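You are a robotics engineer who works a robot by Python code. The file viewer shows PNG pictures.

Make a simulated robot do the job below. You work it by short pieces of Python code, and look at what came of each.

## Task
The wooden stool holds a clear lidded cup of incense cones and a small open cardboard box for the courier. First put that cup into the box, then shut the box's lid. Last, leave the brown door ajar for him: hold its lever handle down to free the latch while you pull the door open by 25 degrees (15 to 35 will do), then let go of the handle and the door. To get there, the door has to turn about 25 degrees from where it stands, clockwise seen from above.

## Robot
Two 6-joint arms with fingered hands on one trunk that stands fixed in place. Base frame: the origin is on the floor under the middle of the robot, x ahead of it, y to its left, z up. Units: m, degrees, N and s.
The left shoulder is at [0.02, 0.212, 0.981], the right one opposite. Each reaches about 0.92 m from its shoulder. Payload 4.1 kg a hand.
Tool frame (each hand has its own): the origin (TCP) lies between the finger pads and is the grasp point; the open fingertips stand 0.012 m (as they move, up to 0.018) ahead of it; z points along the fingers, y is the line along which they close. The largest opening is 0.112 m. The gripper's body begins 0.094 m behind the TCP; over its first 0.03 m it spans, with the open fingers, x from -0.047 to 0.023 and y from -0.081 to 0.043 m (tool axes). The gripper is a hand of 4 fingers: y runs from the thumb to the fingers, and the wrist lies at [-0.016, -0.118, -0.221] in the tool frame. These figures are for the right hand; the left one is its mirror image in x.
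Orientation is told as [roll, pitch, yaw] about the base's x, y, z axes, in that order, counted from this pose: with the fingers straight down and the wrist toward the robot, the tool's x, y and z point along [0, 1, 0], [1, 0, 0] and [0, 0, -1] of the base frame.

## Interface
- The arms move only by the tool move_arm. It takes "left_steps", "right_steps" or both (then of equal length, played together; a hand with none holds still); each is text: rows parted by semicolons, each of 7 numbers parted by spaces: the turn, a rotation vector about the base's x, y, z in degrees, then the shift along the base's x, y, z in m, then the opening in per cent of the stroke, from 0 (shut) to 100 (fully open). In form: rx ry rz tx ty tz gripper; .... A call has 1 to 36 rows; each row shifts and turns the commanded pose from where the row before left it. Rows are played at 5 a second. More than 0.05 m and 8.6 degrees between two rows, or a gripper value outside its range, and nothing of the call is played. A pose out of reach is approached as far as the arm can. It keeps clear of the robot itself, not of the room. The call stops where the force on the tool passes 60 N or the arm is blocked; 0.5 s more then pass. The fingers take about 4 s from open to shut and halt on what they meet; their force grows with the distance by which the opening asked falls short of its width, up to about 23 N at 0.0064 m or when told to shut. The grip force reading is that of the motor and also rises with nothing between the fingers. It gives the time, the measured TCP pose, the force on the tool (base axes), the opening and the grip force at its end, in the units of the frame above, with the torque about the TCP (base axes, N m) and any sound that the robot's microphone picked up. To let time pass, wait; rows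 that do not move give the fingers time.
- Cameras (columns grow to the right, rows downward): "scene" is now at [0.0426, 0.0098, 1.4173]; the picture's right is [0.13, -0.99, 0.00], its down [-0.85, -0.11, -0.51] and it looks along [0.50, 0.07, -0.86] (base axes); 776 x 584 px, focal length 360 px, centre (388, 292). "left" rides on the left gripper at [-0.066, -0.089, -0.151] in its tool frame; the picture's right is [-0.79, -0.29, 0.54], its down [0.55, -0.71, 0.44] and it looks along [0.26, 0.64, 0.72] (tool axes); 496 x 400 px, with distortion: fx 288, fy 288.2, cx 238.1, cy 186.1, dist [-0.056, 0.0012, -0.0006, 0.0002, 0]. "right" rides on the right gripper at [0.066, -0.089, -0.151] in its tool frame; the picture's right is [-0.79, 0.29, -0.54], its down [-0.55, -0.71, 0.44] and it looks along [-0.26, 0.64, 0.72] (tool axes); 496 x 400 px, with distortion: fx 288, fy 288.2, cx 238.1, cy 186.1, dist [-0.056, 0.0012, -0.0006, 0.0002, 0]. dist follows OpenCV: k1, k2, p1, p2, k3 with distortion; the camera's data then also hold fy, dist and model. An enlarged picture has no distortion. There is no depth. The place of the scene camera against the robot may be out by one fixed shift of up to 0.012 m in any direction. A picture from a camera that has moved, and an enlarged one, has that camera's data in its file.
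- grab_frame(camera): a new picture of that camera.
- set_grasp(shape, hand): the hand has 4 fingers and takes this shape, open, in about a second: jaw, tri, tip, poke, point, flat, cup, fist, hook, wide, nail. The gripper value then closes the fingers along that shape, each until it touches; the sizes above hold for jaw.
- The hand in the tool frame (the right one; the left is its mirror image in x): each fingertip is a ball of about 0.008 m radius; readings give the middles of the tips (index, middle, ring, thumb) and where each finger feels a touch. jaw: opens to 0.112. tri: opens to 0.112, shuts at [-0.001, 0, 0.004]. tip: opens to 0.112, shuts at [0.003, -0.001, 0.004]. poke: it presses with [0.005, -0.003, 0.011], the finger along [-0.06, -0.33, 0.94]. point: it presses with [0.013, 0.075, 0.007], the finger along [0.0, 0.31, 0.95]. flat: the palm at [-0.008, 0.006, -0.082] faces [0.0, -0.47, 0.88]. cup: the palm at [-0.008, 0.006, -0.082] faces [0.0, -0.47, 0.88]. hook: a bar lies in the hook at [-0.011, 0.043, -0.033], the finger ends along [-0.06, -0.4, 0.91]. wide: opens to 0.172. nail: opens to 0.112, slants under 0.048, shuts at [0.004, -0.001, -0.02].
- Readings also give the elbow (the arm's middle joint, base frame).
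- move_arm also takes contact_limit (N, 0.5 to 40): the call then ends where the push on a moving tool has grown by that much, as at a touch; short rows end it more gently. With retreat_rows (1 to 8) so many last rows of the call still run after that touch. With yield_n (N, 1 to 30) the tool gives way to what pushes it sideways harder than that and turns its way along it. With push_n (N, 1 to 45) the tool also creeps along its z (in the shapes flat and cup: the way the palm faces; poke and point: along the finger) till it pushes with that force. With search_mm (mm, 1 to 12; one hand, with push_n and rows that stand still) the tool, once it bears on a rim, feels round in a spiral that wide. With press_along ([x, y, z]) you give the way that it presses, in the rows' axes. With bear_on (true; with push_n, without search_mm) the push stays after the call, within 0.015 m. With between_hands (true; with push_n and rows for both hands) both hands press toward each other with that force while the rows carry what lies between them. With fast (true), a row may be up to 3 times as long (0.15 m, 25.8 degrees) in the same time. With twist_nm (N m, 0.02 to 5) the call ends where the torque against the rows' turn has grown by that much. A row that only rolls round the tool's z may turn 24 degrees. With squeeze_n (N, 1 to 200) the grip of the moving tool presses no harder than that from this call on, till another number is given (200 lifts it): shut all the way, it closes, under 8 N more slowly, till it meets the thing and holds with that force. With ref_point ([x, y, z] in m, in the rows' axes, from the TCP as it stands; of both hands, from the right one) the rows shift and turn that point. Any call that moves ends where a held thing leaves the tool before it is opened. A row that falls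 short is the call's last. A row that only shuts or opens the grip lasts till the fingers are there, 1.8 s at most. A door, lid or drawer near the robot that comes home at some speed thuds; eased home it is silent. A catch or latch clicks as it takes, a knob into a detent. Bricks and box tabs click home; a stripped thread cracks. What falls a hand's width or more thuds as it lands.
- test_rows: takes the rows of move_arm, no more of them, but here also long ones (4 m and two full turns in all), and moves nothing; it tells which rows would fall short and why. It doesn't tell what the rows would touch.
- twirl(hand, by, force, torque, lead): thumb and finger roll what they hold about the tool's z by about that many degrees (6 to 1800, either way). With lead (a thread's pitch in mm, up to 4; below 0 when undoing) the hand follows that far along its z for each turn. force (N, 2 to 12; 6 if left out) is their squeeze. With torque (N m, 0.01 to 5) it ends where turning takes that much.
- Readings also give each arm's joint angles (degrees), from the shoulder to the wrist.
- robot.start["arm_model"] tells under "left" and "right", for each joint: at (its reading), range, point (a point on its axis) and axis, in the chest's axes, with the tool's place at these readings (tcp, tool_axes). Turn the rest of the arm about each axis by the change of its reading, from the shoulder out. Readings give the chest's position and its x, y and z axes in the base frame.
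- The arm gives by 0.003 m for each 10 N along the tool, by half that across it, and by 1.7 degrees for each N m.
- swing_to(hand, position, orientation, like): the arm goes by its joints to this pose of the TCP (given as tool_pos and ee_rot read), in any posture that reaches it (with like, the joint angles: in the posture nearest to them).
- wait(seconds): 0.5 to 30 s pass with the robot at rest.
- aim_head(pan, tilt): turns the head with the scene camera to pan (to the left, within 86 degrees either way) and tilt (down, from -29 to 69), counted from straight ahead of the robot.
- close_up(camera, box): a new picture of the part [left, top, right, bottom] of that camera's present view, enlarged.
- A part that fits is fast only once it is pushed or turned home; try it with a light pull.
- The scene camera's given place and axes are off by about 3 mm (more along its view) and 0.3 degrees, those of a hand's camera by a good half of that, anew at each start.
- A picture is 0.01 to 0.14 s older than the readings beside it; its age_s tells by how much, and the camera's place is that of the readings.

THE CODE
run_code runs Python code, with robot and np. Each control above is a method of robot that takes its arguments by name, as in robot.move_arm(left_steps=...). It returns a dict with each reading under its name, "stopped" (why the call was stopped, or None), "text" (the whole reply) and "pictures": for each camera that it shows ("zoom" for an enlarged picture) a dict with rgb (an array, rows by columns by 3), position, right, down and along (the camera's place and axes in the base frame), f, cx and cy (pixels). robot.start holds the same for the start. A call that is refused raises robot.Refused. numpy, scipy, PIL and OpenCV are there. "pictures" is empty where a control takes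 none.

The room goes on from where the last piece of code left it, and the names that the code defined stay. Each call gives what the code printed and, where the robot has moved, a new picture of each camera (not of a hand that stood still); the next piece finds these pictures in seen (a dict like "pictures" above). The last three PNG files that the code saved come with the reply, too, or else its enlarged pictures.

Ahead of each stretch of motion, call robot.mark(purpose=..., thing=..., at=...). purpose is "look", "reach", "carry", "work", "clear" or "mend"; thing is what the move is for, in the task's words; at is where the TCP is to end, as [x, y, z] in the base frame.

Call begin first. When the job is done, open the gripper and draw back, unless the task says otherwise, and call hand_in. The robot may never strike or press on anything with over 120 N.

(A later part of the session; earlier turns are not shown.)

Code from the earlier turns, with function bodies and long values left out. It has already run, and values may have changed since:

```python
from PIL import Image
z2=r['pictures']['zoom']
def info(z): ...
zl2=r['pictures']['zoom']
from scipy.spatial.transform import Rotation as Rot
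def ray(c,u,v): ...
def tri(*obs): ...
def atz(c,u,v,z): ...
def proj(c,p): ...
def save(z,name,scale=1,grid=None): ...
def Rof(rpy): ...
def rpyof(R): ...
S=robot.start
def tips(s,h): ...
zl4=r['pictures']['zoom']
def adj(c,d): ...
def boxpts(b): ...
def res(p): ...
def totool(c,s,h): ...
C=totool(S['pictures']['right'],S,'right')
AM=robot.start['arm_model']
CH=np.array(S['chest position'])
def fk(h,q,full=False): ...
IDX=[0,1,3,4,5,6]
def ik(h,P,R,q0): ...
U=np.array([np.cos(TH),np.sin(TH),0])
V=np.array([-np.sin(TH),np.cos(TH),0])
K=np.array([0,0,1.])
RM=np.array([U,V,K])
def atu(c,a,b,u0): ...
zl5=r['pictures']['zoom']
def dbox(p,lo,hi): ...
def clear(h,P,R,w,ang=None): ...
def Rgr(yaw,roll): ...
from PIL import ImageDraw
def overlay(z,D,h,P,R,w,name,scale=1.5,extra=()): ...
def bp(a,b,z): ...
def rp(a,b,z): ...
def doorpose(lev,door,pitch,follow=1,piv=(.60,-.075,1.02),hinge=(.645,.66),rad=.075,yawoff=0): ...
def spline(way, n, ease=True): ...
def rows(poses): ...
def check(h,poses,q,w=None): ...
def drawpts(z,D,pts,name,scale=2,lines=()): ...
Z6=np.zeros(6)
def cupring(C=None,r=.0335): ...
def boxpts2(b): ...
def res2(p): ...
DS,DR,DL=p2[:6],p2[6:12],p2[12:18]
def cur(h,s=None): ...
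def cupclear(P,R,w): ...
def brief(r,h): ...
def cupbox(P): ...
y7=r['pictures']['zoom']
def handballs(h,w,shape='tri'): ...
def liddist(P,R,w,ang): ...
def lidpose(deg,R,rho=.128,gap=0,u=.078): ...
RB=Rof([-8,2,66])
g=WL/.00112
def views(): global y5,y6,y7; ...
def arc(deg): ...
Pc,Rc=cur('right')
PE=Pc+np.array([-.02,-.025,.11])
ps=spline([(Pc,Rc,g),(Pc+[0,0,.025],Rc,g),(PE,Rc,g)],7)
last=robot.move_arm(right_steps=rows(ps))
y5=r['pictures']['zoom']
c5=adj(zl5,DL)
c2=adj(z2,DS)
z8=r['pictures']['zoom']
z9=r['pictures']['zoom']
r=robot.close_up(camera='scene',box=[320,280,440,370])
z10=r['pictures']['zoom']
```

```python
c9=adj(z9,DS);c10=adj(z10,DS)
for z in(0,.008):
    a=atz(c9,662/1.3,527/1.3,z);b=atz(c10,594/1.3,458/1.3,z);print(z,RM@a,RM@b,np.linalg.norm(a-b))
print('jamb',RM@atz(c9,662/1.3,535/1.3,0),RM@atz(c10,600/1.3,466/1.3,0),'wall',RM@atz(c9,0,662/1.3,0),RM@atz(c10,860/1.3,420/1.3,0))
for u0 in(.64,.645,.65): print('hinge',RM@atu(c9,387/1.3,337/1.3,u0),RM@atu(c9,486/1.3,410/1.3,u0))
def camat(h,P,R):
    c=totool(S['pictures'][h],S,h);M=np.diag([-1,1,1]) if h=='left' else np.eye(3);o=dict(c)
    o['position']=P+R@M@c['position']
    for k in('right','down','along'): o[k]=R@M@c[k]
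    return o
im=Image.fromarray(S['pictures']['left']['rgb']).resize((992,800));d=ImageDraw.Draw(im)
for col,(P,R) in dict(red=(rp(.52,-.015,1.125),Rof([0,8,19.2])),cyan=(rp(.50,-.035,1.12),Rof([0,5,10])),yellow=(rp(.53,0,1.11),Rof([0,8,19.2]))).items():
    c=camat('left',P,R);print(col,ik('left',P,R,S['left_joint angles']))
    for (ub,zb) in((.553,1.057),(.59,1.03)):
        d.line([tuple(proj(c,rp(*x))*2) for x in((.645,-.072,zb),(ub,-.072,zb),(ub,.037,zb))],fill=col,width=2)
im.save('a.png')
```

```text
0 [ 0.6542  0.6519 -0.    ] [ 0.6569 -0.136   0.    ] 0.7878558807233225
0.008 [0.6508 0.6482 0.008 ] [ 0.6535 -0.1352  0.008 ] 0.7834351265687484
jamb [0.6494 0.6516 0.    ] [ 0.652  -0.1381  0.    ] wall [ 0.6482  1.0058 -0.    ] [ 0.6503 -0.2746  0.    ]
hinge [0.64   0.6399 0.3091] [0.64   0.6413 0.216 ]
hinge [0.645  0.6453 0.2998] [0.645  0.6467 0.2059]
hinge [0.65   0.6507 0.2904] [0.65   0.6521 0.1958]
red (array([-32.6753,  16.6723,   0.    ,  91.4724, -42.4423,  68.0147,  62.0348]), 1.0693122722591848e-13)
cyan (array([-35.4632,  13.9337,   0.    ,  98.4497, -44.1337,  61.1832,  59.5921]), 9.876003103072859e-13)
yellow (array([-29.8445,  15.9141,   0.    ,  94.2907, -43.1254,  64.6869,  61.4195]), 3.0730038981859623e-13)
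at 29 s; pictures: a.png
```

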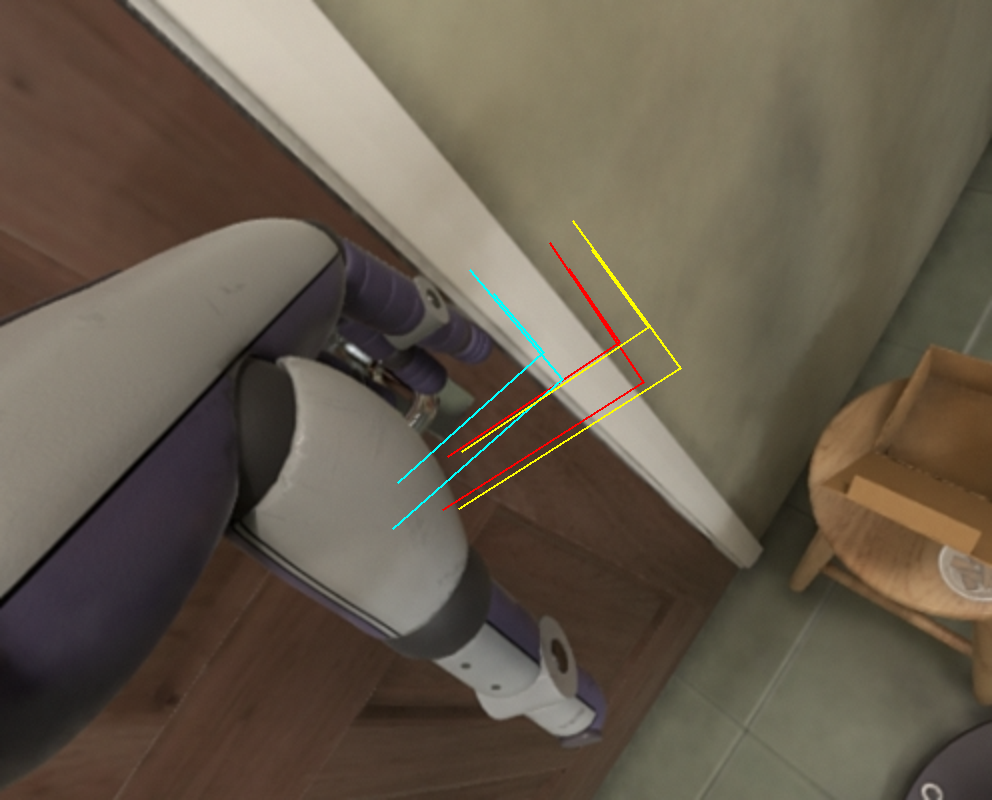

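```python
PL1=rp(.53,0,1.115);RL1=Rof([0,8,19.3])
robot.mark(purpose='reach',thing="the door's lever handle",at=rp(.56,0,1.04).round(4).tolist())
Pc,Rc=cur('left')
ps=spline([(Pc,Rc,100),(PL1,RL1,100)],8)
last=robot.move_arm(left_steps=rows(ps));brief(last,'left')
r=robot.close_up(camera='left',box=[190,70,400,280]); w1=r['pictures']['zoom'];save(w1,'a.png',2.5)
r=robot.close_up(camera='scene',box=[270,80,400,190]); w2=r['pictures']['zoom'];save(w2,'b.png',1.5)
```

```text
t 31.5 stopped None
  tool_pos [0.5002, 0.1742, 1.1147]
  ee_rot [0.1, 8.2, 19.1]
  ft_force [-0.4, 0.2, -0.3]
  torque [-0.03, -0.01, -0.01]
  gripper_width 0.1115
  finger_force 0.0
  fingertips [[-0.0121, 0.0632, 0.0044], [0.0111, 0.0643, 0.0039], [0.0341, 0.0643, 0.0], [0.0003, -0.064, 0.0021]]
  joint angles [-29.9, 16.0, 0.0, 93.2, -42.6, 65.6, 60.4]
  | left joints allow a turn about the tool's z of: [110.0, -70.0]
at 31 s; pictures: scene, left, a.png, b.png
```

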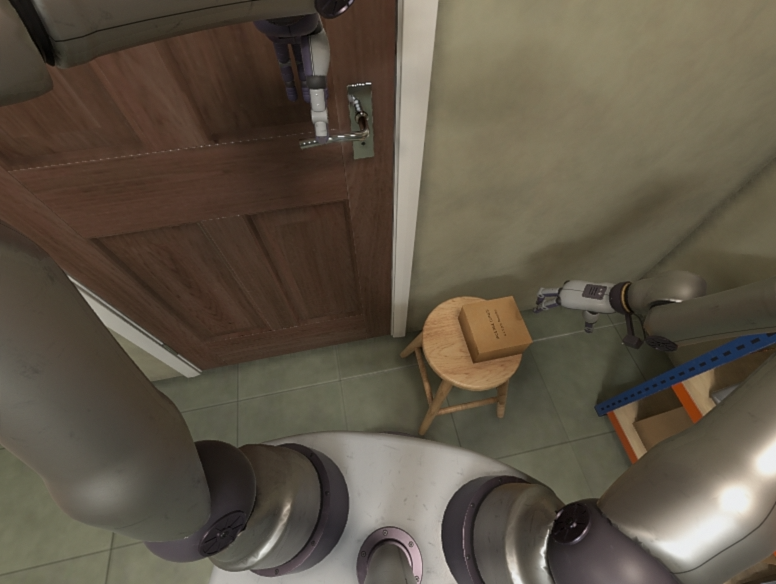

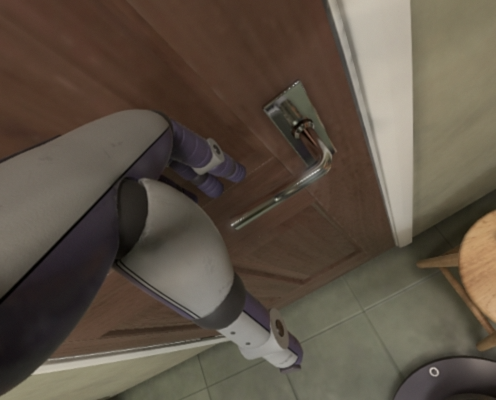

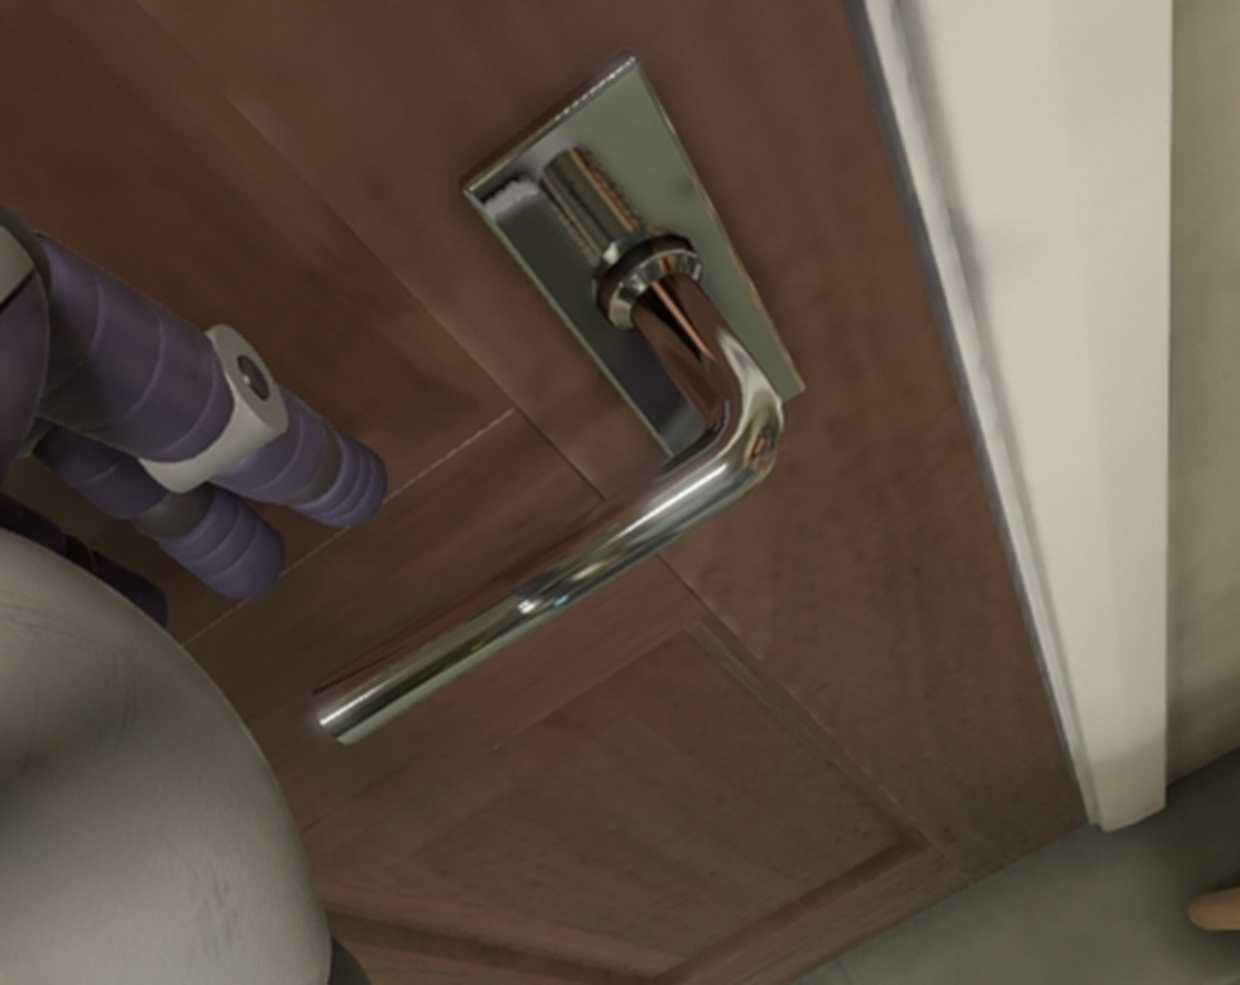

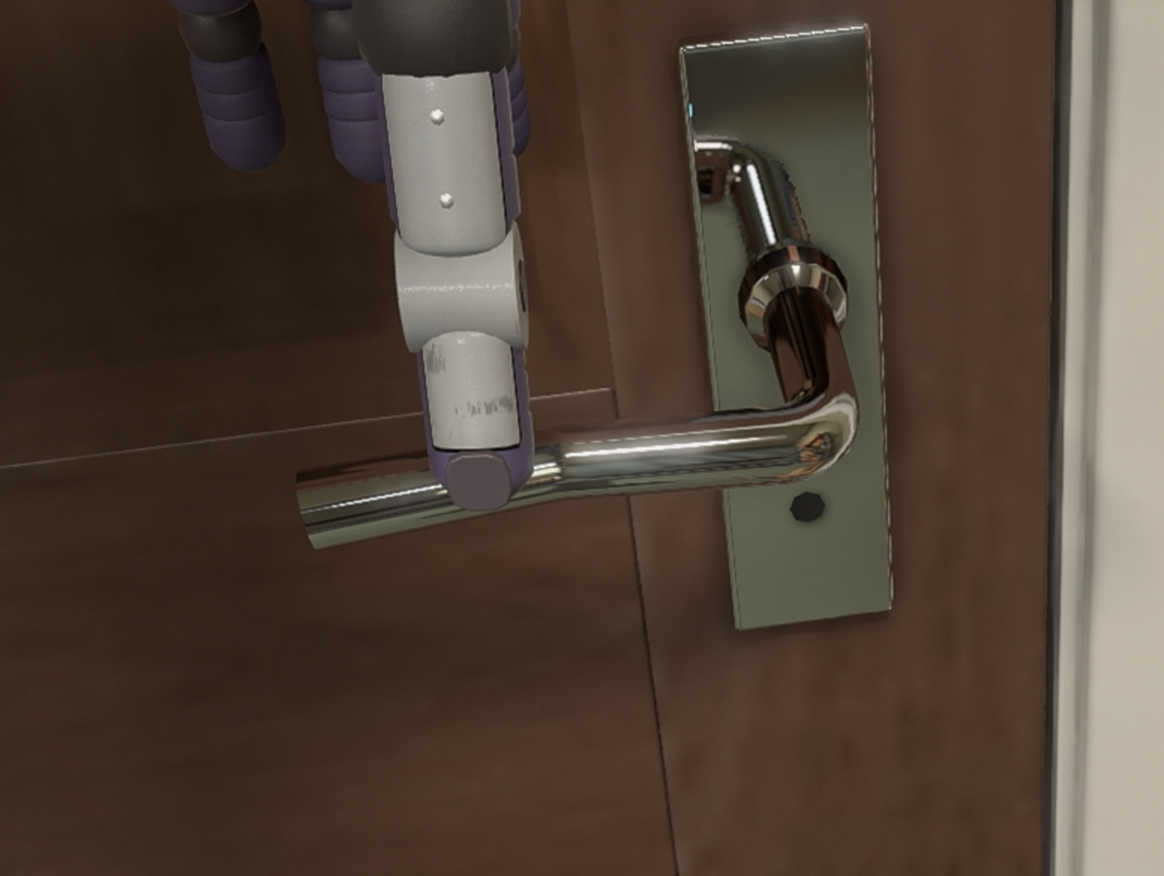

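```python
a1=adj(w1,Z6);a2=adj(w2,DS)
HP={}
for n,a,b in(('plate TR',(634,57),(867,26)),('plate TL',(465,192),(681,49)),('plate BR',(804,388),(892,609)),('collar',(652,285),(794,300)),('tip',(330,717),(304,510)),('mid',(525,597),(562,463)),('bend',(738,440),(815,430)),('panel corner',(513,410),(611,389))):
    p_,e=tri((a1,a[0]/2.5,a[1]/2.5),(a2,b[0]/1.5,b[1]/1.5));HP[n]=p_;print(n,RM@p_,e)
print('dia',72/1.5/w2['f']*((HP['mid']-a2['position'])@a2['along']),np.hypot(35,55)/2.5/w1['f']*((HP['tip']-a1['position'])@a1['along']))
```

```text
plate TR [ 0.6409 -0.0938  1.0857] [0.0003, 0.0003]
plate TL [ 0.6396 -0.0547  1.0861] [0.0001, 0.0001]
plate BR [ 0.6443 -0.0945  0.9361] [0.0001, 0.0001]
collar [ 0.6372 -0.0743  1.0286] [0.0001, 0.0001]
tip [0.5967 0.0399 1.0207] [0.0008, 0.0008]
mid [ 0.59   -0.016   1.0293] [0.0001, 0.0001]
bend [ 0.5945 -0.0709  1.0262] [0.0008, 0.0008]
panel corner [ 0.6471 -0.0313  1.0055] [0.0001, 0.0001]
dia 0.015488874975266992 0.015060009306535047
at 31 s; pictures: none, as the robot has not moved
```

```python
sA=robot.close_up(camera='scene',box=[440,280,560,380])['pictures']['zoom'];sB=y7
for (cs,a,b,P,rpy) in((sA,(378/1.5,197/1.5),(538/2,290/2),[0.5156,-0.2231,0.544],[-34.8,-0.2,62.8]),(sB,(160/1.3,255/1.3),(452/2,688/2),[0.4201,-0.113,0.6401],[-20.2,10.3,70])):
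    p_,e=tri((adj(cs,DS),*a),(adj(zl4,DL),*b));print('mid pip',Rof(rpy).T@(p_-P),e)
import time
# fast fk/ik
def rodr(a,t):
    Kx=np.array([[0,-a[2],a[1]],[a[2],0,-a[0]],[-a[1],a[0],0]]);return np.eye(3)+np.sin(t)*Kx+(1-np.cos(t))*Kx@Kx
MM={h:dict(p=np.array(AM[h]['point'])[IDX],a=np.array(AM[h]['axis'])[IDX]/np.linalg.norm(np.array(AM[h]['axis'])[IDX],axis=1)[:,None],at=np.radians(np.array(AM[h]['at'])[IDX]),rg=np.radians(np.array(AM[h]['range'])[IDX]),tcp=np.array(AM[h]['tcp']),T=np.array(AM[h]['tool_axes']).T) for h in AM}
def fkj(h,x):
    m=MM[h];R=np.eye(3);t=np.zeros(3);ps=[];ax=[]
    for i in range(6):
        ps.append(R@m['p'][i]+t);ax.append(R@m['a'][i]);Ri=rodr(m['a'][i],x[i]-m['at'][i]);t=t+R@(m['p'][i]-Ri@m['p'][i]);R=R@Ri
    P=R@m['tcp']+t;ax=np.array(ax)
    return P+CH,R@m['T'],np.r_[np.cross(ax,P-np.array(ps)).T,ax.T*.3]
def ikf(h,P,R,x,it=25):
    x=x.copy()
    for _ in range(it):
        p,r,J=fkj(h,x);e=np.r_[P-p,Rot.from_matrix(R@r.T).as_rotvec()*.3]
        if e@e<1e-8: break
        dx=J.T@np.linalg.solve(J@J.T+(1e-6+.1*e@e)*np.eye(6),e);x=np.clip(x+dx,*MM[h]['rg'].T)
    return x,np.sqrt(e@e),np.linalg.svd(J)[1][-1]
rng=np.random.default_rng(0)
def allik(h,P,R,n=25):
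    out=[]
    for _ in range(n):
        x,e,s=ikf(h,P,R,rng.uniform(*MM[h]['rg'].T),40)
        if e<3e-4 and not any(abs(x-o).max()<.05 for o in out): out.append(x)
    return out
PIV=(.593,-.0743,1.028);HIN=(.644,.648)
def dpose(lev,door,pitch,yo=0,ro=0,rad=.07,follow=1):
    Rl=rodr(-U,np.radians(lev));Rd=rodr(-K,np.radians(door))
    P=rp(*PIV)+Rl@(V*rad);H=rp(*HIN,0)
    R=rodr(-U,np.radians(lev*follow))@Rof([0,pitch,19.2])@rodr([0,0,-1],np.radians(yo))@rodr([0,1,0],np.radians(ro))
    return H+Rd@(P-H),Rd@R
def trace(h,x,LEV=38,**k):
    smin=1
    for lev,door in [(l,0) for l in np.linspace(0,LEV,9)]+[(LEV,d) for d in range(2,31,2)]:
        x2,e,s=ikf(h,*dpose(lev,door,**k),x)
        if e>1e-3 or abs(x2-x).max()>.7: return (round(lev),door-2),round(smin,3),np.degrees(x).round()
        x=x2;smin=min(smin,s)
    return (round(lev),door),round(smin,3),np.degrees(x).round()
t0=time.time()
for pitch in(-15,-25):
  for yo in(-20,0,20):
    for ro in(-15,0,15):
        for x in allik('left',*dpose(0,0,pitch,yo,ro),n=16):
            print(pitch,yo,ro,np.degrees(x).round(),*trace('left',x,pitch=pitch,yo=yo,ro=ro))
print(time.time()-t0)
```

```text
mid pip [-0.0101  0.0642 -0.0386] [0.0001, 0.0001]
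mid pip [-0.011   0.075  -0.0486] [0.0003, 0.0003]
-15 -20 -15 [  -0.   12.  121. -131.    5.  121.] (5, -2) 0.014 [  -0.   12.  121. -131.    5.  121.]
-15 -20 0 [ -11.   16.   99.  118.  -27. -134.] (24, -2) 0.013 [  -4.   15.  107.  100.   -7. -104.]
-15 -20 0 [ -12.   14.  123. -107.   26.   97.] (19, -2) 0.031 [   1.   13.  123. -158.   14.  148.]
-15 -20 15 [ -20.   21.   97.  102.  -44. -124.] (38, 12) 0.034 [-20.   1. 144.  28. -26. -22.]
-15 -20 15 [ -20.   18.  123. -103.   44.   91.] (33, -2) 0.056 [  -1.   16.  129. -156.   27.  150.]
-15 0 -15 [  -8.   12.  127. -121.   26.  133.] (14, -2) 0.04 [   1.   12.  126. -153.   19.  164.]
-15 0 -15 [ -10.   14.  103.  109.  -25. -101.] (38, 6) 0.02 [ -6.  13. 144.  -9. -42.  40.]
-15 0 0 [-19.  17. 123. -99.  43. 111.] (28, -2) 0.05 [  -2.   14.  129. -145.   25.  162.]
-15 0 0 [ -18.   19.   97.  106.  -43. -104.] (38, 12) 0.028 [-16.   2. 145.  21. -24.   8.]
-15 0 15 [-25.  23. 117. -90.  59. 100.] (38, 10) 0.044 [  -1.    3.  146. -158.   25.  171.]
-15 0 15 [ -24.   26.   90.  103.  -60. -108.] (38, 20) 0.017 [-14. -13. 143.  89. -11. -75.]
-15 20 -15 [-18.  18. 102.  99. -43. -71.] (38, 10) 0.038 [-16.   6. 146.  21. -32.  34.]
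-15 20 -15 [ -17.   15.  128. -108.   44.  143.] (19, -2) 0.061 [  -7.   14.  132. -131.   34.  170.]
-15 20 0 [-24.  21. 118. -88.  57. 123.] (33, -2) 0.056 [  -9.   16.  130. -118.   32.  163.]
-15 20 0 [-22.  24.  92. 106. -59. -86.] (38, 18) 0.014 [-11.  -9. 141.  85.  -9. -47.]
-15 20 15 [-25.  32.  81. 108. -74. -98.] (38, 24) 0.014 [  -3.  -21.  147.  139.  -16. -119.]
-25 -20 -15 [  -5.   13.  106.  102.   -8. -115.] (10, -2) 0.012 [ -8.  13. 109.  70.  -8. -77.]
-25 -20 0 [ -17.   15.  106.   86.  -29. -102.] (38, 6) 0.04 [-12.  14. 145.   3. -50.   7.]
-25 -20 0 [  -9.   13.  129. -136.   33.  120.] (14, -2) 0.059 [  -2.   13.  130. -157.   30.  144.]
-25 -20 15 [ -25.   21.  105.   82.  -48. -102.] (38, 10) 0.062 [-25.   8. 147.  32. -47. -19.]
-25 -20 15 [ -18.   18.  130. -122.   52.  108.] (38, -2) 0.082 [  -1.   19.  135. -164.   46.  163.]
-25 0 -15 [  -5.   12.  131. -147.   35.  153.] (10, -2) 0.064 [  -2.   13.  132. -156.   34.  164.]
-25 0 -15 [-16.  14. 111.  74. -30. -65.] (38, 4) 0.046 [-10.  19. 144.   4. -57.  31.]
-25 0 0 [ -17.   17.  130. -120.   49.  129.] (28, -2) 0.076 [  -3.   16.  134. -153.   41.  171.]
-25 0 0 [-22.  19. 105.  85. -46. -81.] (38, 8) 0.056 [-20.  11. 143.  29. -44.   6.]
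-25 0 15 [-27.  26.  99.  89. -62. -91.] (38, 14) 0.054 [-29.   1. 144.  61. -39. -29.]
-25 0 15 [ -25.   23.  125. -105.   64.  116.] (38, 2) 0.079 [  -7.   17.  139. -144.   45.  171.]
-25 20 -15 [-22.  18. 111.  78. -48. -48.] (38, 6) 0.065 [-19.  16. 143.  29. -52.  34.]
-25 20 -15 [ -14.   16.  134. -127.   52.  160.] (10, -2) 0.084 [ -12.   16.  135. -132.   50.  168.]
-25 20 0 [-25.  24. 100.  91. -60. -68.] (38, 14) 0.048 [-26.   1. 146.  57. -36.  -2.]
-25 20 0 [ -23.   21.  127. -104.   61.  139.] (28, -2) 0.079 [ -12.   18.  134. -125.   47.  171.]
-25 20 15 [-29.  28. 116. -89.  73. 123.] (38, 8) 0.064 [ -16.    9.  146. -121.   41.  169.]
-25 20 15 [-28.  31.  89.  97. -74. -83.] (38, 22) 0.045 [-29. -15. 146.  96. -33. -55.]
1.7802188396453857
at 31 s; pictures: 079_zoom.png
```

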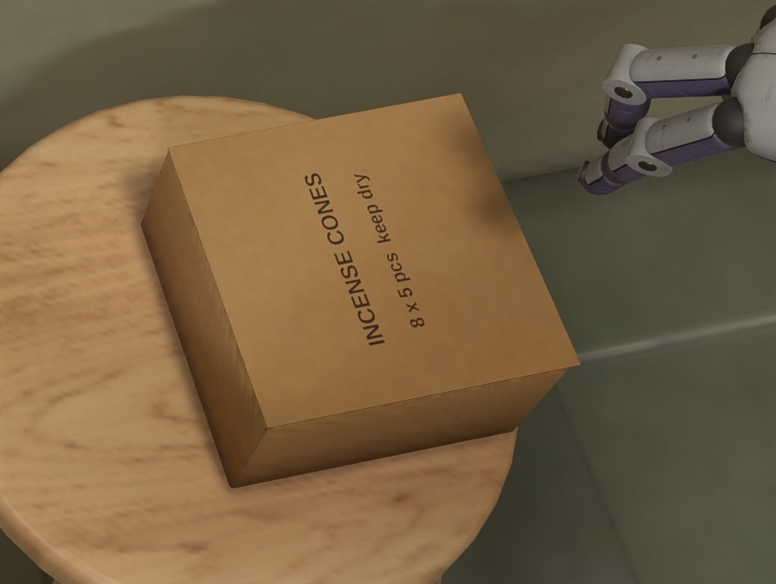

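```python
GP=np.array([.011,.012,-.066])
def hpose(lev,door,pitch,yo=0,ro=0,rad=.075,h='left',gp=None):
    P,R=dpose(lev,door,pitch,yo,ro,rad);gp=GP if gp is None else np.array(gp)
    return P-R@(gp*([1,1,1] if h=='left' else [-1,1,1])),R
def trace2(h,x,p0,p1,p2_,LEV=38,verbose=False,**k):
    smin=1;mx=0
    for lev,door,pt in [(l,0,p0+(p1-p0)*l/LEV) for l in np.linspace(0,LEV,13)]+[(LEV,d,p1+(p2_-p1)*min(d,25)/25) for d in range(1,31)]:
        x2,e,s=ikf(h,*hpose(lev,door,pt,h=h,**k),x)
        if e>1e-3 or abs(x2-x).max()>.7: return (round(lev),door-1),round(smin,3),round(mx),np.degrees(x).round()
        mx=max(mx,np.degrees(abs(x2-x).max()));x=x2;smin=min(smin,s)
        if verbose: print(round(lev),door,round(pt),np.degrees(x).round(),round(s,3))
    return (round(lev),door),round(smin,3),round(mx),np.degrees(x).round()
xl=np.radians(np.array(last['left_joint angles'])[IDX])
for LEV in(30,42):
 for pitch in(-10,0,10,20,30):
  for yo,ro in((0,0),(10,0),(0,8),(10,8)):
    x,e,s=ikf('left',*hpose(0,0,pitch,yo,ro),xl,60)
    print(LEV,pitch,yo,ro,np.degrees(x).round(),*trace2('left',x,pitch,pitch,pitch,LEV,yo=yo,ro=ro))
```

```text
30 -10 0 0 [ -15.   23.  125. -105.   40.  118.] (28, -1) 0.056 7 [  -1.   23.  127. -153.   25.  171.]
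30 -10 10 0 [-18.  25. 123. -97.  47. 123.] (30, -1) 0.057 6 [  -5.   24.  127. -139.   28.  170.]
30 -10 0 8 [-18.  25. 123. -98.  48. 111.] (30, 6) 0.059 6 [  -2.   17.  139. -157.   28.  172.]
30 -10 10 8 [-21.  27. 120. -90.  54. 114.] (30, 10) 0.055 5 [  -7.   12.  146. -144.   29.  170.]
30 0 0 0 [-18.  23. 118. -79.  39.  96.] (30, -1) 0.026 13 [   1.   22.  122. -149.   10.  167.]
30 0 10 0 [-20.  26. 115. -76.  46. 103.] (30, 5) 0.03 10 [  -2.   17.  133. -144.   13.  170.]
30 0 0 8 [-20.  25. 116. -77.  46.  91.] (30, 10) 0.026 9 [   1.   11.  140. -162.   11.  170.]
30 0 10 8 [-22.  28. 112. -72.  54.  97.] (30, 12) 0.031 6 [  -7.    8.  147. -130.   16.  151.]
30 10 0 0 [-20.  25. 108. -54.  44.  74.] (30, 2) 0.003 20 [  -0.   20.  125. -117.   -0.  136.]
30 10 10 0 [-21.  28. 105. -55.  51.  84.] (30, 13) 0.006 3 [  -7.    6.  146. -101.    3.  125.]
30 10 0 8 [-21.  27. 106. -57.  51.  72.] (30, 13) 0.006 5 [  -4.    6.  146. -113.    2.  122.]
30 10 10 8 [-23.  30. 102. -56.  58.  80.] (30, 14) 0.023 3 [-17.   5. 146. -71.  14.  98.]
30 20 0 0 [-19.  29.  96. -37.  54.  58.] (30, 27) 0.049 5 [-16. -12. 147.  15.  30.  -2.]
30 20 10 0 [-21.  31.  94. -40.  60.  69.] (30, 24) 0.05 4 [-23.  -8. 147.  -3.  26.  31.]
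30 20 0 8 [-21.  31.  94. -41.  60.  57.] (30, 23) 0.048 4 [-22.  -6. 146.  -5.  24.  21.]
30 20 10 8 [-22.  34.  91. -43.  67.  66.] (30, 22) 0.056 3 [-26.  -4. 146. -19.  27.  46.]
30 30 0 0 [-18.  33.  83. -26.  66.  47.] (30, 30) 0.072 4 [-14. -12. 145.  14.  45.  -6.]
30 30 10 0 [-20.  35.  81. -29.  72.  58.] (30, 30) 0.071 3 [-21. -14. 147.   5.  44.  17.]
30 30 0 8 [-20.  35.  82. -30.  71.  46.] (30, 30) 0.07 3 [-21. -14. 147.   5.  43.   4.]
30 30 10 8 [-21.  38.  79. -33.  77.  55.] (30, 28) 0.079 3 [-27. -10. 146.  -4.  42.  26.]
42 -10 0 0 [ -15.   23.  125. -105.   40.  118.] (28, -1) 0.056 9 [  -1.   23.  127. -152.   25.  170.]
42 -10 10 0 [-18.  25. 123. -97.  47. 123.] (32, -1) 0.057 8 [  -4.   24.  127. -140.   28.  172.]
42 -10 0 8 [-18.  25. 123. -98.  48. 111.] (35, -1) 0.059 8 [  -3.   24.  127. -148.   27.  167.]
42 -10 10 8 [-21.  27. 120. -90.  54. 114.] (38, -1) 0.056 8 [  -6.   25.  127. -135.   28.  168.]
42 0 0 0 [-18.  23. 118. -79.  39.  96.] (32, -1) 0.025 19 [   1.   23.  122. -152.   10.  170.]
42 0 10 0 [-20.  26. 115. -76.  46. 103.] (35, -1) 0.03 14 [  -2.   23.  124. -132.   13.  164.]
42 0 0 8 [-20.  25. 116. -77.  46.  91.] (38, -1) 0.029 16 [   1.   24.  122. -150.   11.  167.]
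42 0 10 8 [-22.  28. 112. -72.  54.  97.] (42, -1) 0.03 14 [  -3.   24.  124. -128.   13.  159.]
42 10 0 0 [-20.  25. 108. -54.  44.  74.] (32, -1) 0.01 7 [ -8.  22. 121. -66.   8.  91.]
42 10 10 0 [-21.  28. 105. -55.  51.  84.] (38, -1) 0.008 11 [ -8.  23. 121. -72.   6. 108.]
42 10 0 8 [-21.  27. 106. -57.  51.  72.] (38, -1) 0.009 16 [ -6.  23. 122. -83.   6. 105.]
42 10 10 8 [-23.  30. 102. -56.  58.  80.] (42, 5) 0.0 27 [   1.   19.  128. -140.   -3.  163.]
42 20 0 0 [-19.  29.  96. -37.  54.  58.] (42, 29) 0.059 10 [  1.  -8. 146.  40.  38. -37.]
42 20 10 0 [-21.  31.  94. -40.  60.  69.] (42, 27) 0.052 9 [-10.  -8. 146.  30.  30. -10.]
42 20 0 8 [-21.  31.  94. -41.  60.  57.] (42, 27) 0.05 9 [-10.  -8. 146.  30.  30. -23.]
42 20 10 8 [-22.  34.  91. -43.  67.  66.] (42, 25) 0.048 7 [-18.  -6. 146.  13.  25.  10.]
42 30 0 0 [-18.  33.  83. -26.  66.  47.] (42, 30) 0.083 6 [ -0.  -6. 143.  31.  47. -30.]
42 30 10 0 [-20.  35.  81. -29.  72.  58.] (42, 30) 0.075 6 [ -8.  -8. 145.  24.  44.  -9.]
42 30 0 8 [-20.  35.  82. -30.  71.  46.] (42, 30) 0.074 6 [ -8.  -9. 145.  24.  43. -22.]
42 30 10 8 [-21.  38.  79. -33.  77.  55.] (42, 30) 0.071 5 [-16. -10. 146.  15.  41.   0.]
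at 31 s; pictures: none, as the robot has not moved
```

```python
last=robot.set_grasp(shape='hook',hand='left');brief(last,'left')
r=robot.close_up(camera='left',box=[60,50,400,380]); w3=r['pictures']['zoom'];save(w3,'a.png',2.5)
r=robot.close_up(camera='scene',box=[240,0,400,160]); w4=r['pictures']['zoom'];save(w4,'b.png',1.5)
for (cs,a,b,P,rpy) in((sA,(440/1.5,245/1.5),(685/2,302/2),[0.5156,-0.2231,0.544],[-34.8,-0.2,62.8]),(sB,(232/1.3,262/1.3),(606/2,680/2),[0.4201,-0.113,0.6401],[-20.2,10.3,70])):
    p_,e=tri((adj(cs,DS),*a),(adj(zl4,DL),*b));print('mid mcp',Rof(rpy).T@(p_-P),e)
```

```text
t 33.1 stopped None
  tool_pos [0.5003, 0.174, 1.1149]
  ee_rot [0.2, 8.2, 18.9]
  ft_force [-0.1, -0.5, -0.3]
  torque [0.01, -0.02, -0.01]
  gripper_width 0.0399
  finger_force 0.1
  fingertips [[-0.011, 0.05, -0.006], [0.0107, 0.053, 0.0008], [0.0331, 0.0475, -0.0062], [-0.0544, 0.0539, -0.0473]]
  joint angles [-30.0, 16.0, 0.0, 93.3, -42.7, 65.5, 60.4]
mid mcp [-0.0102  0.0384 -0.0909] [0.0004, 0.0004]
mid mcp [-0.0106  0.0394 -0.0894] [0.0012, 0.0012]
at 33 s; pictures: scene, left, a.png, b.png
```

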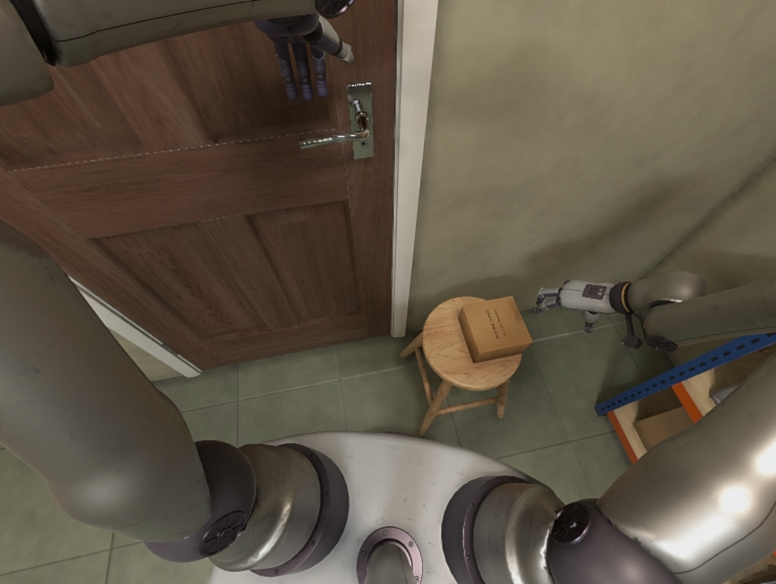

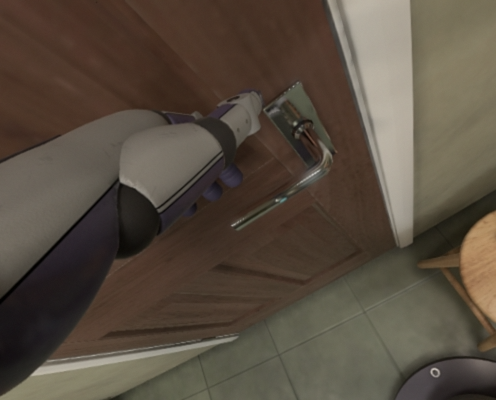

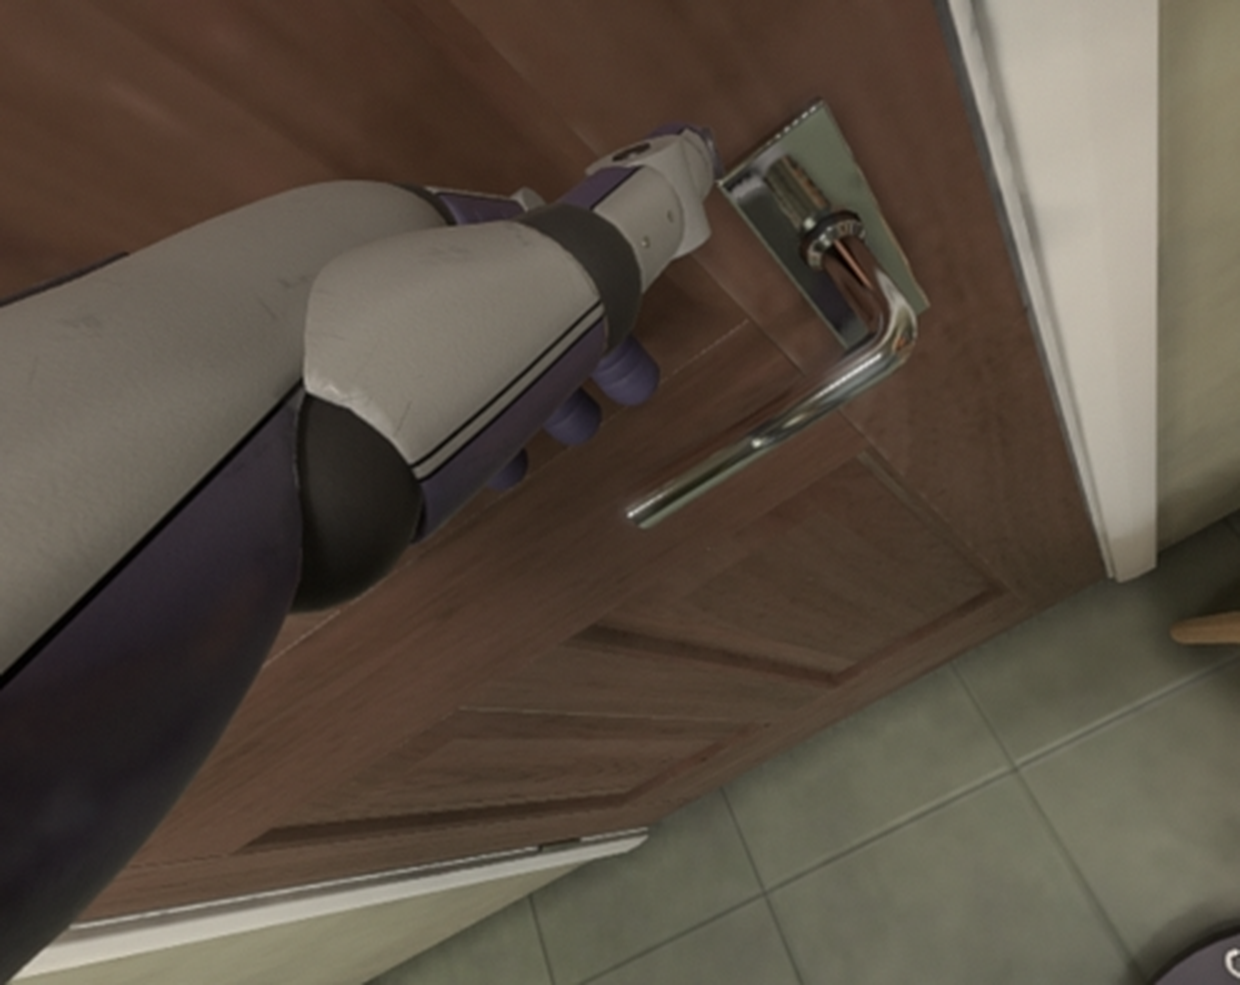

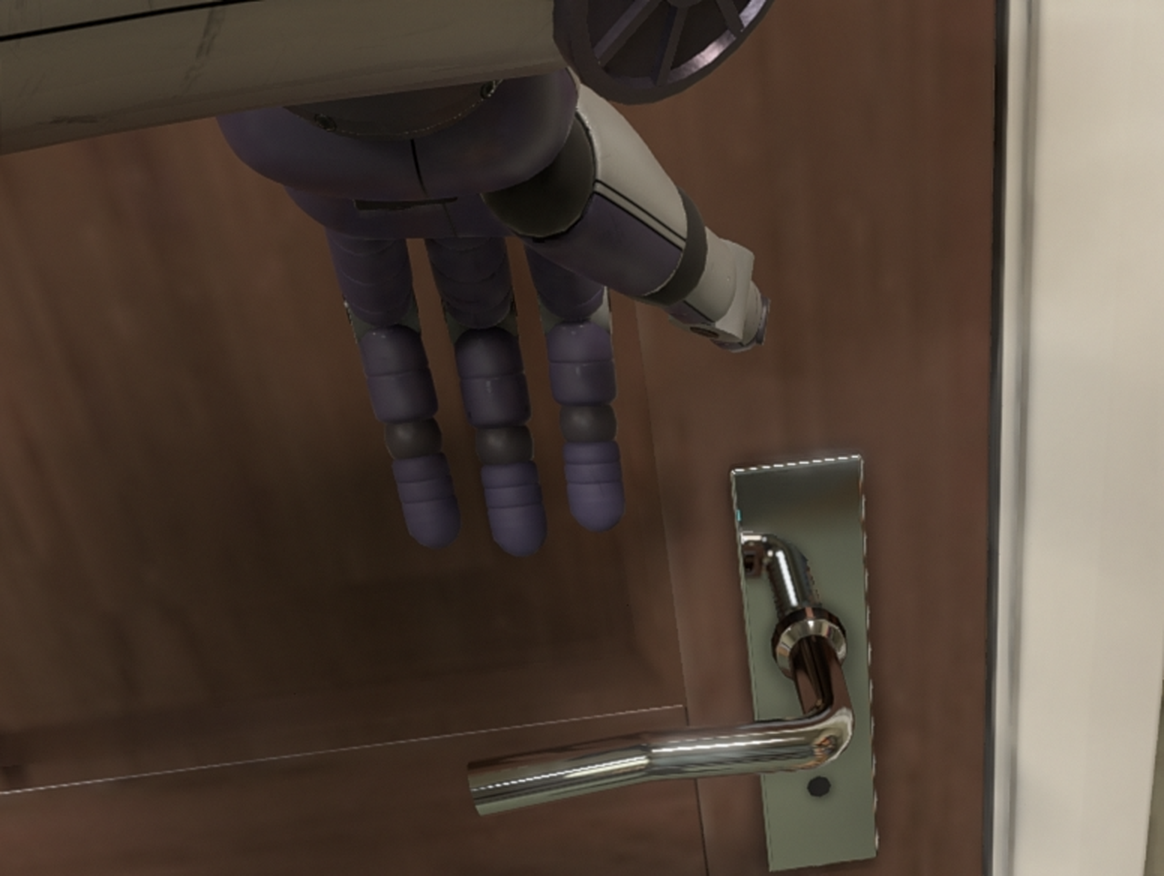

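```python
for (cs,a,b,P,rpy) in((sA,(388/1.5,290/1.5),(620/2,350/2),[0.5156,-0.2231,0.544],[-34.8,-0.2,62.8]),(sB,(196/1.3,338/1.3),(604/2,765/2),[0.4201,-0.113,0.6401],[-20.2,10.3,70]),(sB,(718/1.3,311/1.3),(924/2,146/2),[0.4984,-0.3254,0.5457],[-8.3,1.9,65.9]),(sB,(693/1.3,241/1.3),(827/2,104/2),[0.4984,-0.3254,0.5457],[-8.3,1.9,65.9])):
    p_,e=tri((adj(cs,DS),*a),(adj(zl4,DL),*b));print('pip',Rof(rpy).T@(p_-P),e)
sB_t=totool(adj(sB,DS),{'right_tool_pos':[0.4984,-0.3254,0.5457],'right_ee_rot':[-8.3,1.9,65.9]},'right')
print('idx pip disc',tri((sB_t,718/1.3,311/1.3),(C,262,147)))
A4=totool(adj(w4,DS),last,'left');A3=totool(w3,last,'left')
for n,a,b in(('th mcp',(585,275),(672,252)),('th ip',(665,195),(715,295)),('th base',(345,480),(540,180))):
    print(n,tri((A3,a[0]/2.5,a[1]/2.5),(A4,b[0]/1.5,b[1]/1.5)))
GP=np.array([.011,.0,-.0765])
for pitch in(15,20,25):
  for ro in(0,-6):
    x,e,s=ikf('left',*hpose(0,0,pitch,0,ro,rad=.08),xl,60)
    out=[]
    for LEV in(32,45):
        out.append(trace2('left',x,pitch,pitch,pitch,LEV,ro=ro,rad=.08))
    print(pitch,ro,out)
    for door in(20,22,25):
        x=np.radians([-10,-8,143,20,35,-15]);o=[]
        for lev in(40,30,20,10,0):
            P,R=hpose(lev,door,pitch,0,ro,rad=.08);x,e,s=ikf('left',P,R,x,60);o.append(round(e*1000))
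        for dz in(.03,.06,.1):
            x,e,s=ikf('left',P+K*dz,R,x,60);o.append(round(e*1000))
        print('   door',door,o,np.degrees(x).round())
```

```text
pip [ 0.0137  0.0482 -0.0409] [0.0011, 0.0011]
pip [ 0.0148  0.0515 -0.0524] [0.0021, 0.0021]
pip [ 0.0152  0.0503 -0.0309] [0.0012, 0.0012]
pip [-0.0008  0.0712 -0.0504] [0.0001, 0.0001]
idx pip disc (array([ 0.0207,  0.0498, -0.0391]), [0.0027, 0.0027])
th mcp (array([ 0.0371,  0.0015, -0.0789]), [0.0006, 0.0006])
th ip (array([ 0.0489,  0.0299, -0.0601]), [0.0014, 0.0014])
th base (array([ 0.0101, -0.0287, -0.1018]), [0.0019, 0.0019])
15 0 [((32, 25), np.float64(0.03), 9, array([-13.,  -5., 147.,  26.,  19., -13.])), ((45, 27), np.float64(0.033), 15, array([  5.,  -1., 146.,  58.,  33., -56.]))]
   door 20 [0, 0, 11, 10, 0, 0, 0, 0] [-40.  -7. 128. -34.  58.  53.]
   door 22 [0, 0, 36, 39, 23, 0, 0, 0] [-42. -11. 131. -33.  60.  53.]
   door 25 [0, 9, 67, 73, 61, 8, 0, 0] [-47. -16. 134. -32.  62.  52.]
15 -6 [((32, 27), np.float64(0.036), 10, array([ -5.,  -7., 146.,  40.,  27., -31.])), ((45, 28), np.float64(0.036), 14, array([ 12.,   1., 147.,  60.,  40., -62.]))]
   door 20 [0, 0, 0, 2, 0, 0, 0, 0] [-38.  -8. 128. -30.  55.  52.]
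   door 22 [0, 0, 1, 29, 20, 0, 0, 0] [-40. -12. 130. -29.  56.  52.]
   door 25 [0, 0, 34, 61, 56, 2, 0, 0] [-44. -17. 134. -28.  59.  51.]
20 0 [((32, 27), np.float64(0.048), 6, array([-12.,  -7., 147.,  23.,  27., -13.])), ((45, 29), np.float64(0.059), 10, array([  5.,  -2., 147.,  48.,  37., -49.]))]
   door 20 [0, 0, 0, 0, 0, 0, 0, 0] [-39.  -5. 124. -29.  63.  49.]
   door 22 [0, 0, 0, 0, 0, 0, 0, 0] [-41.  -8. 127. -29.  64.  49.]
   door 25 [0, 0, 20, 30, 23, 0, 0, 0] [-45. -14. 131. -27.  66.  48.]
20 -6 [((32, 29), np.float64(0.055), 7, array([ -4.,  -9., 147.,  33.,  34., -26.])), ((45, 30), np.float64(0.062), 10, array([ 11.,  -1., 147.,  51.,  44., -55.]))]
   door 20 [0, 0, 0, 0, 0, 0, 0, 0] [-37.  -6. 124. -25.  60.  48.]
   door 22 [0, 0, 0, 0, 0, 0, 0, 0] [-39. -10. 127. -25.  61.  48.]
   door 25 [0, 0, 0, 17, 17, 0, 0, 0] [-43. -15. 130. -23.  63.  47.]
25 0 [((32, 29), np.float64(0.061), 5, array([-11.,  -9., 147.,  21.,  35., -13.])), ((45, 30), np.float64(0.073), 8, array([  4.,  -2., 146.,  42.,  42., -44.]))]
   door 20 [0, 0, 0, 0, 0, 0, 0, 0] [-38.  -3. 120. -25.  67.  45.]
   door 22 [0, 0, 0, 0, 0, 0, 0, 0] [-40.  -6. 123. -24.  68.  45.]
   door 25 [0, 0, 0, 0, 0, 0, 0, 0] [-44. -11. 127. -23.  70.  45.]
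25 -6 [((32, 30), np.float64(0.066), 5, array([ -5.,  -9., 146.,  29.,  39., -23.])), ((45, 30), np.float64(0.077), 8, array([  9.,   0., 145.,  46.,  46., -48.]))]
   door 20 [0, 0, 0, 0, 0, 0, 0, 0] [-36.  -4. 120. -21.  64.  45.]
   door 22 [0, 0, 0, 0, 0, 0, 0, 0] [-38.  -7. 123. -21.  65.  45.]
   door 25 [0, 0, 0, 0, 0, 0, 0, 0] [-41. -12. 127. -20.  67.  44.]
at 33 s; pictures: none, as the robot has not moved
```

```python
def twolink(m,t,l1,l2):
    m=np.array(m);t=np.array(t);d=np.linalg.norm(t-m);e=(t-m)/d
    a=np.clip((l1*l1-l2*l2+d*d)/(2*d),-l1,l1);hh=np.sqrt(l1*l1-a*a);return m+a*e+hh*np.array([e[1],-e[0]])
def lhand(w):
    ty=w/2+.008;d=(.112-w)/2;B=[]
    def chain(ps):
        for (a,ra),(b,rb) in zip(ps[:-1],ps[1:]):
            for t in np.linspace(0,1,8): B.append(np.r_[np.array(a)*(1-t)+np.array(b)*t,ra*(1-t)+rb*t])
    for x,m,tz,l1,l2 in((-.012,(.026,-.087),.004,.052,.047),(.011,(.029,-.085),.004,.055,.049),(.034,(.023,-.089),0,.052,.047)):
        pp=twolink(m,(ty,tz),l1,l2);chain([((x,*m),.013),((x,*pp),.011),((x,ty,tz),.008)])
    chain([((-.005,-.029,-.102),.015),((-.003,-.0475+.35*d,-.057),.013),((0,-.058+.7*d,-.022),.011),((0,-ty,.002),.008)])
    return np.array(B)
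BAR=np.array([rp(.593,v,z) for v,z in zip(np.linspace(-.074,.04,40),np.interp(np.linspace(-.074,.04,40),[-.016,.04],[1.028,1.0215]))])
def dclear(P,R,w,lev=0,door=0):
    H=rp(*HIN,0);Rd=rodr(K,np.radians(door));P=H+Rd@(P-H);R=Rd@R
    B=lhand(w);p=B[:,:3]@R.T+P
    bar=(BAR-rp(*PIV))@rodr(-U,np.radians(lev)).T+rp(*PIV)
    db=np.linalg.norm(p[:,None]-bar[None],axis=2).min(1)-B[:,3]-.0078
    return np.array([(.648-p@U-B[:,3]).min(),db[:48].min(),db[48:].min()])
RAD=.082
def gpose(y,z,pitch,lev=0,door=0):
    P,R=hpose(lev,door,pitch,0,-6,rad=RAD,gp=(.011,y,z))
    return P+rodr(-K,np.radians(door))@rodr(-U,np.radians(lev))@(-K*.003),R
for w,z,pitch in((.08,.03,8),(.07,.015,8),(.06,.0,8),(.05,-.015,10),(.04,-.03,13),(.03,-.045,16),(.025,-.06,20),(.02,-.07,22),(.02,-.078,22)):
    best=max((dclear(*gpose(y,z,pitch),w).min(),y) for y in np.arange(-.02,.06,.001))
    print(w,z,pitch,np.round(best,4),dclear(*gpose(best[1],z,pitch),w),RM@gpose(best[1],z,pitch)[0])
```

```text
0.08 0.03 8 [0.0118 0.059 ] [0.0292 0.0118 0.0945] [ 0.5389 -0.0001  1.0639]
0.07 0.015 8 [0.003 0.059] [0.0331 0.003  0.0868] [ 0.5368 -0.0017  1.0491]
0.06 0.0 8 [0.0001 0.059 ] [0.0373 0.0001 0.0807] [ 0.5347 -0.0032  1.0343]
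0.05 -0.015 10 [0.0017 0.019 ] [0.0017 0.0017 0.0361] [ 0.5719 -0.0048  1.0147]
0.04 -0.03 13 [0.0046 0.017 ] [0.0052 0.0046 0.0307] [ 0.57   -0.0064  1.0009]
0.03 -0.045 16 [0.0079 0.012 ] [0.0079 0.0083 0.0232] [ 0.5694 -0.0079  0.9864]
0.025 -0.06 20 [0.0081 0.004 ] [0.0087 0.0081 0.0142] [ 0.5692 -0.0095  0.9714]
0.02 -0.07 22 [ 0.0076 -0.001 ] [0.0086 0.0079 0.0076] [ 0.5683 -0.0106  0.9611]
0.02 -0.078 22 [ 0.0056 -0.002 ] [0.0106 0.0056 0.0057] [ 0.5662 -0.0114  0.9534]
at 33 s; pictures: none, as the robot has not moved
```

```python
for z in(.004,-.015,-.03,-.045):
    print('z',z)
    for w in(.112,.09,.07,.05):
        print('  ',w,[(pitch,)+tuple(float(round(v,4)) for v in max((dclear(*gpose(y,z,pitch),w).min(),y) for y in np.arange(-.02,w/2,.001))) for pitch in(-10,0,8,16,25)])
```

```text
z 0.004
   0.112 [(-10, 0.0144, 0.031), (0, 0.0113, 0.034), (8, 0.0088, 0.038), (16, 0.0059, 0.041), (25, 0.0029, 0.044)]
   0.09 [(-10, 0.0117, 0.024), (0, 0.0079, 0.029), (8, 0.0047, 0.032), (16, 0.002, 0.035), (25, -0.0013, 0.038)]
   0.07 [(-10, 0.0083, 0.018), (0, 0.0042, 0.023), (8, 0.0012, 0.026), (16, -0.0012, 0.028), (25, -0.0041, 0.03)]
   0.05 [(-10, 0.0051, 0.011), (0, 0.0012, 0.016), (8, -0.0014, 0.018), (16, -0.0038, 0.021), (25, -0.0061, 0.023)]
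z -0.015
   0.112 [(-10, 0.0093, 0.029), (0, 0.0082, 0.031), (8, 0.0065, 0.033), (16, 0.0052, 0.035), (25, 0.0037, 0.037)]
   0.09 [(-10, 0.0097, 0.026), (0, 0.0072, 0.029), (8, 0.0053, 0.03), (16, 0.0039, 0.032), (25, 0.0026, 0.033)]
   0.07 [(-10, 0.008, 0.021), (0, 0.0051, 0.024), (8, 0.0036, 0.025), (16, 0.0021, 0.026), (25, 0.0011, 0.027)]
   0.05 [(-10, 0.0058, 0.015), (0, 0.0031, 0.018), (8, 0.0018, 0.019), (16, 0.0005, 0.02), (25, -0.0001, 0.02)]
z -0.03
   0.112 [(-10, 0.0051, 0.028), (0, 0.0053, 0.028), (8, 0.0046, 0.029), (16, 0.0045, 0.03), (25, 0.0045, 0.03)]
   0.09 [(-10, 0.0081, 0.027), (0, 0.0069, 0.028), (8, 0.0064, 0.029), (16, 0.0056, 0.029), (25, 0.0056, 0.029)]
   0.07 [(-10, 0.0074, 0.023), (0, 0.0061, 0.025), (8, 0.0057, 0.025), (16, 0.0053, 0.025), (25, 0.0051, 0.025)]
   0.05 [(-10, 0.0067, 0.019), (0, 0.0053, 0.02), (8, 0.005, 0.02), (16, 0.0046, 0.02), (25, 0.0053, 0.019)]
z -0.045
   0.112 [(-10, 0.0001, 0.025), (0, 0.0013, 0.024), (8, 0.0018, 0.024), (16, 0.0024, 0.024), (25, 0.0035, 0.022)]
   0.09 [(-10, 0.0033, 0.025), (0, 0.0037, 0.025), (8, 0.0041, 0.025), (16, 0.0049, 0.024), (25, 0.0056, 0.023)]
   0.07 [(-10, 0.0039, 0.023), (0, 0.0043, 0.023), (8, 0.0048, 0.022), (16, 0.0057, 0.022), (25, 0.007, 0.02)]
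   0.05 [(-10, 0.0045, 0.019), (0, 0.0051, 0.019), (8, 0.0056, 0.019), (16, 0.0066, 0.018), (25, 0.008, 0.015)]
at 33 s; pictures: none, as the robot has not moved
```

```python
keys=[(.035,.108,8,.043),(.004,.10,8,.034),(-.015,.092,10,.030),(-.03,.08,14,.026),(-.045,.062,19,.018),(-.06,.044,22,.007),(-.074,.03,24,-.002)]
Pc,Rc=cur('left')
way=[(Pc,Rc,100)]+[(*gpose(y,z,pt),w/.00112) for z,w,pt,y in keys]
ps_in=spline(way,20)
for P,R,gg in ps_in: print((RM@P).round(3),round(gg),dclear(P,R,gg*.00112))
test=[ps_in[0],ps_in[7],ps_in[14],ps_in[-1]]+[(*gpose(-.002,-.077,24,lev),25) for lev in(10,20,30,40)]+[(*gpose(-.002,-.077,25,40,d),25) for d in(5,10,15,20,25)]+[(*gpose(-.002,-.077,26,lev,25),25) for lev in(30,20,10,0)]+[(*gpose(y,z,26,0,25),100) for y,z in((.022,-.045),(.044,.004),(.06,.04))]
print(robot.test_rows(left_steps=rows(test))['text'])
```

```text
[ 0.53  -0.     1.115] 100 [0.0348 0.0581 0.1429]
[ 0.533 -0.     1.112] 100 [0.0317 0.0552 0.1385]
[0.537 0.    1.107] 100 [0.028  0.0515 0.1328]
[0.541 0.    1.102] 100 [0.0241 0.0468 0.1262]
[0.545 0.    1.095] 99 [0.0201 0.0412 0.1187]
[0.549 0.    1.087] 98 [0.0162 0.0348 0.1106]
[0.552 0.    1.078] 98 [0.0127 0.0278 0.1023]
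[0.555 0.    1.067] 96 [0.0098 0.0208 0.0943]
[ 0.558 -0.     1.054] 94 [0.0075 0.0132 0.0853]
[ 0.56  -0.002  1.04 ] 91 [0.0059 0.0084 0.0758]
[ 0.561 -0.004  1.028] 87 [0.0051 0.0075 0.0684]
[ 0.561 -0.005  1.018] 83 [0.0043 0.0068 0.0617]
[ 0.561 -0.006  1.01 ] 77 [0.0042 0.0066 0.0558]
[ 0.561 -0.006  1.003] 71 [0.0044 0.0074 0.0497]
[ 0.561 -0.007  0.996] 63 [0.0047 0.0093 0.0431]
[ 0.562 -0.008  0.99 ] 55 [0.0053 0.0082 0.0363]
[ 0.563 -0.009  0.983] 48 [0.0058 0.0074 0.0289]
[ 0.564 -0.009  0.975] 41 [0.0064 0.0072 0.0216]
[ 0.565 -0.01   0.969] 35 [0.0076 0.007  0.0156]
[ 0.565 -0.011  0.963] 31 [0.0088 0.007  0.0108]
[ 0.565 -0.011  0.958] 27 [0.0092 0.0074 0.007 ]
every row is in reach
left fingertips at the last pose, as now bent (base frame): [[0.291, 0.174, 1.072], [0.292, 0.195, 1.063], [0.291, 0.218, 1.069], [0.31, 0.134, 1.111]]
at 33 s; pictures: scene
```

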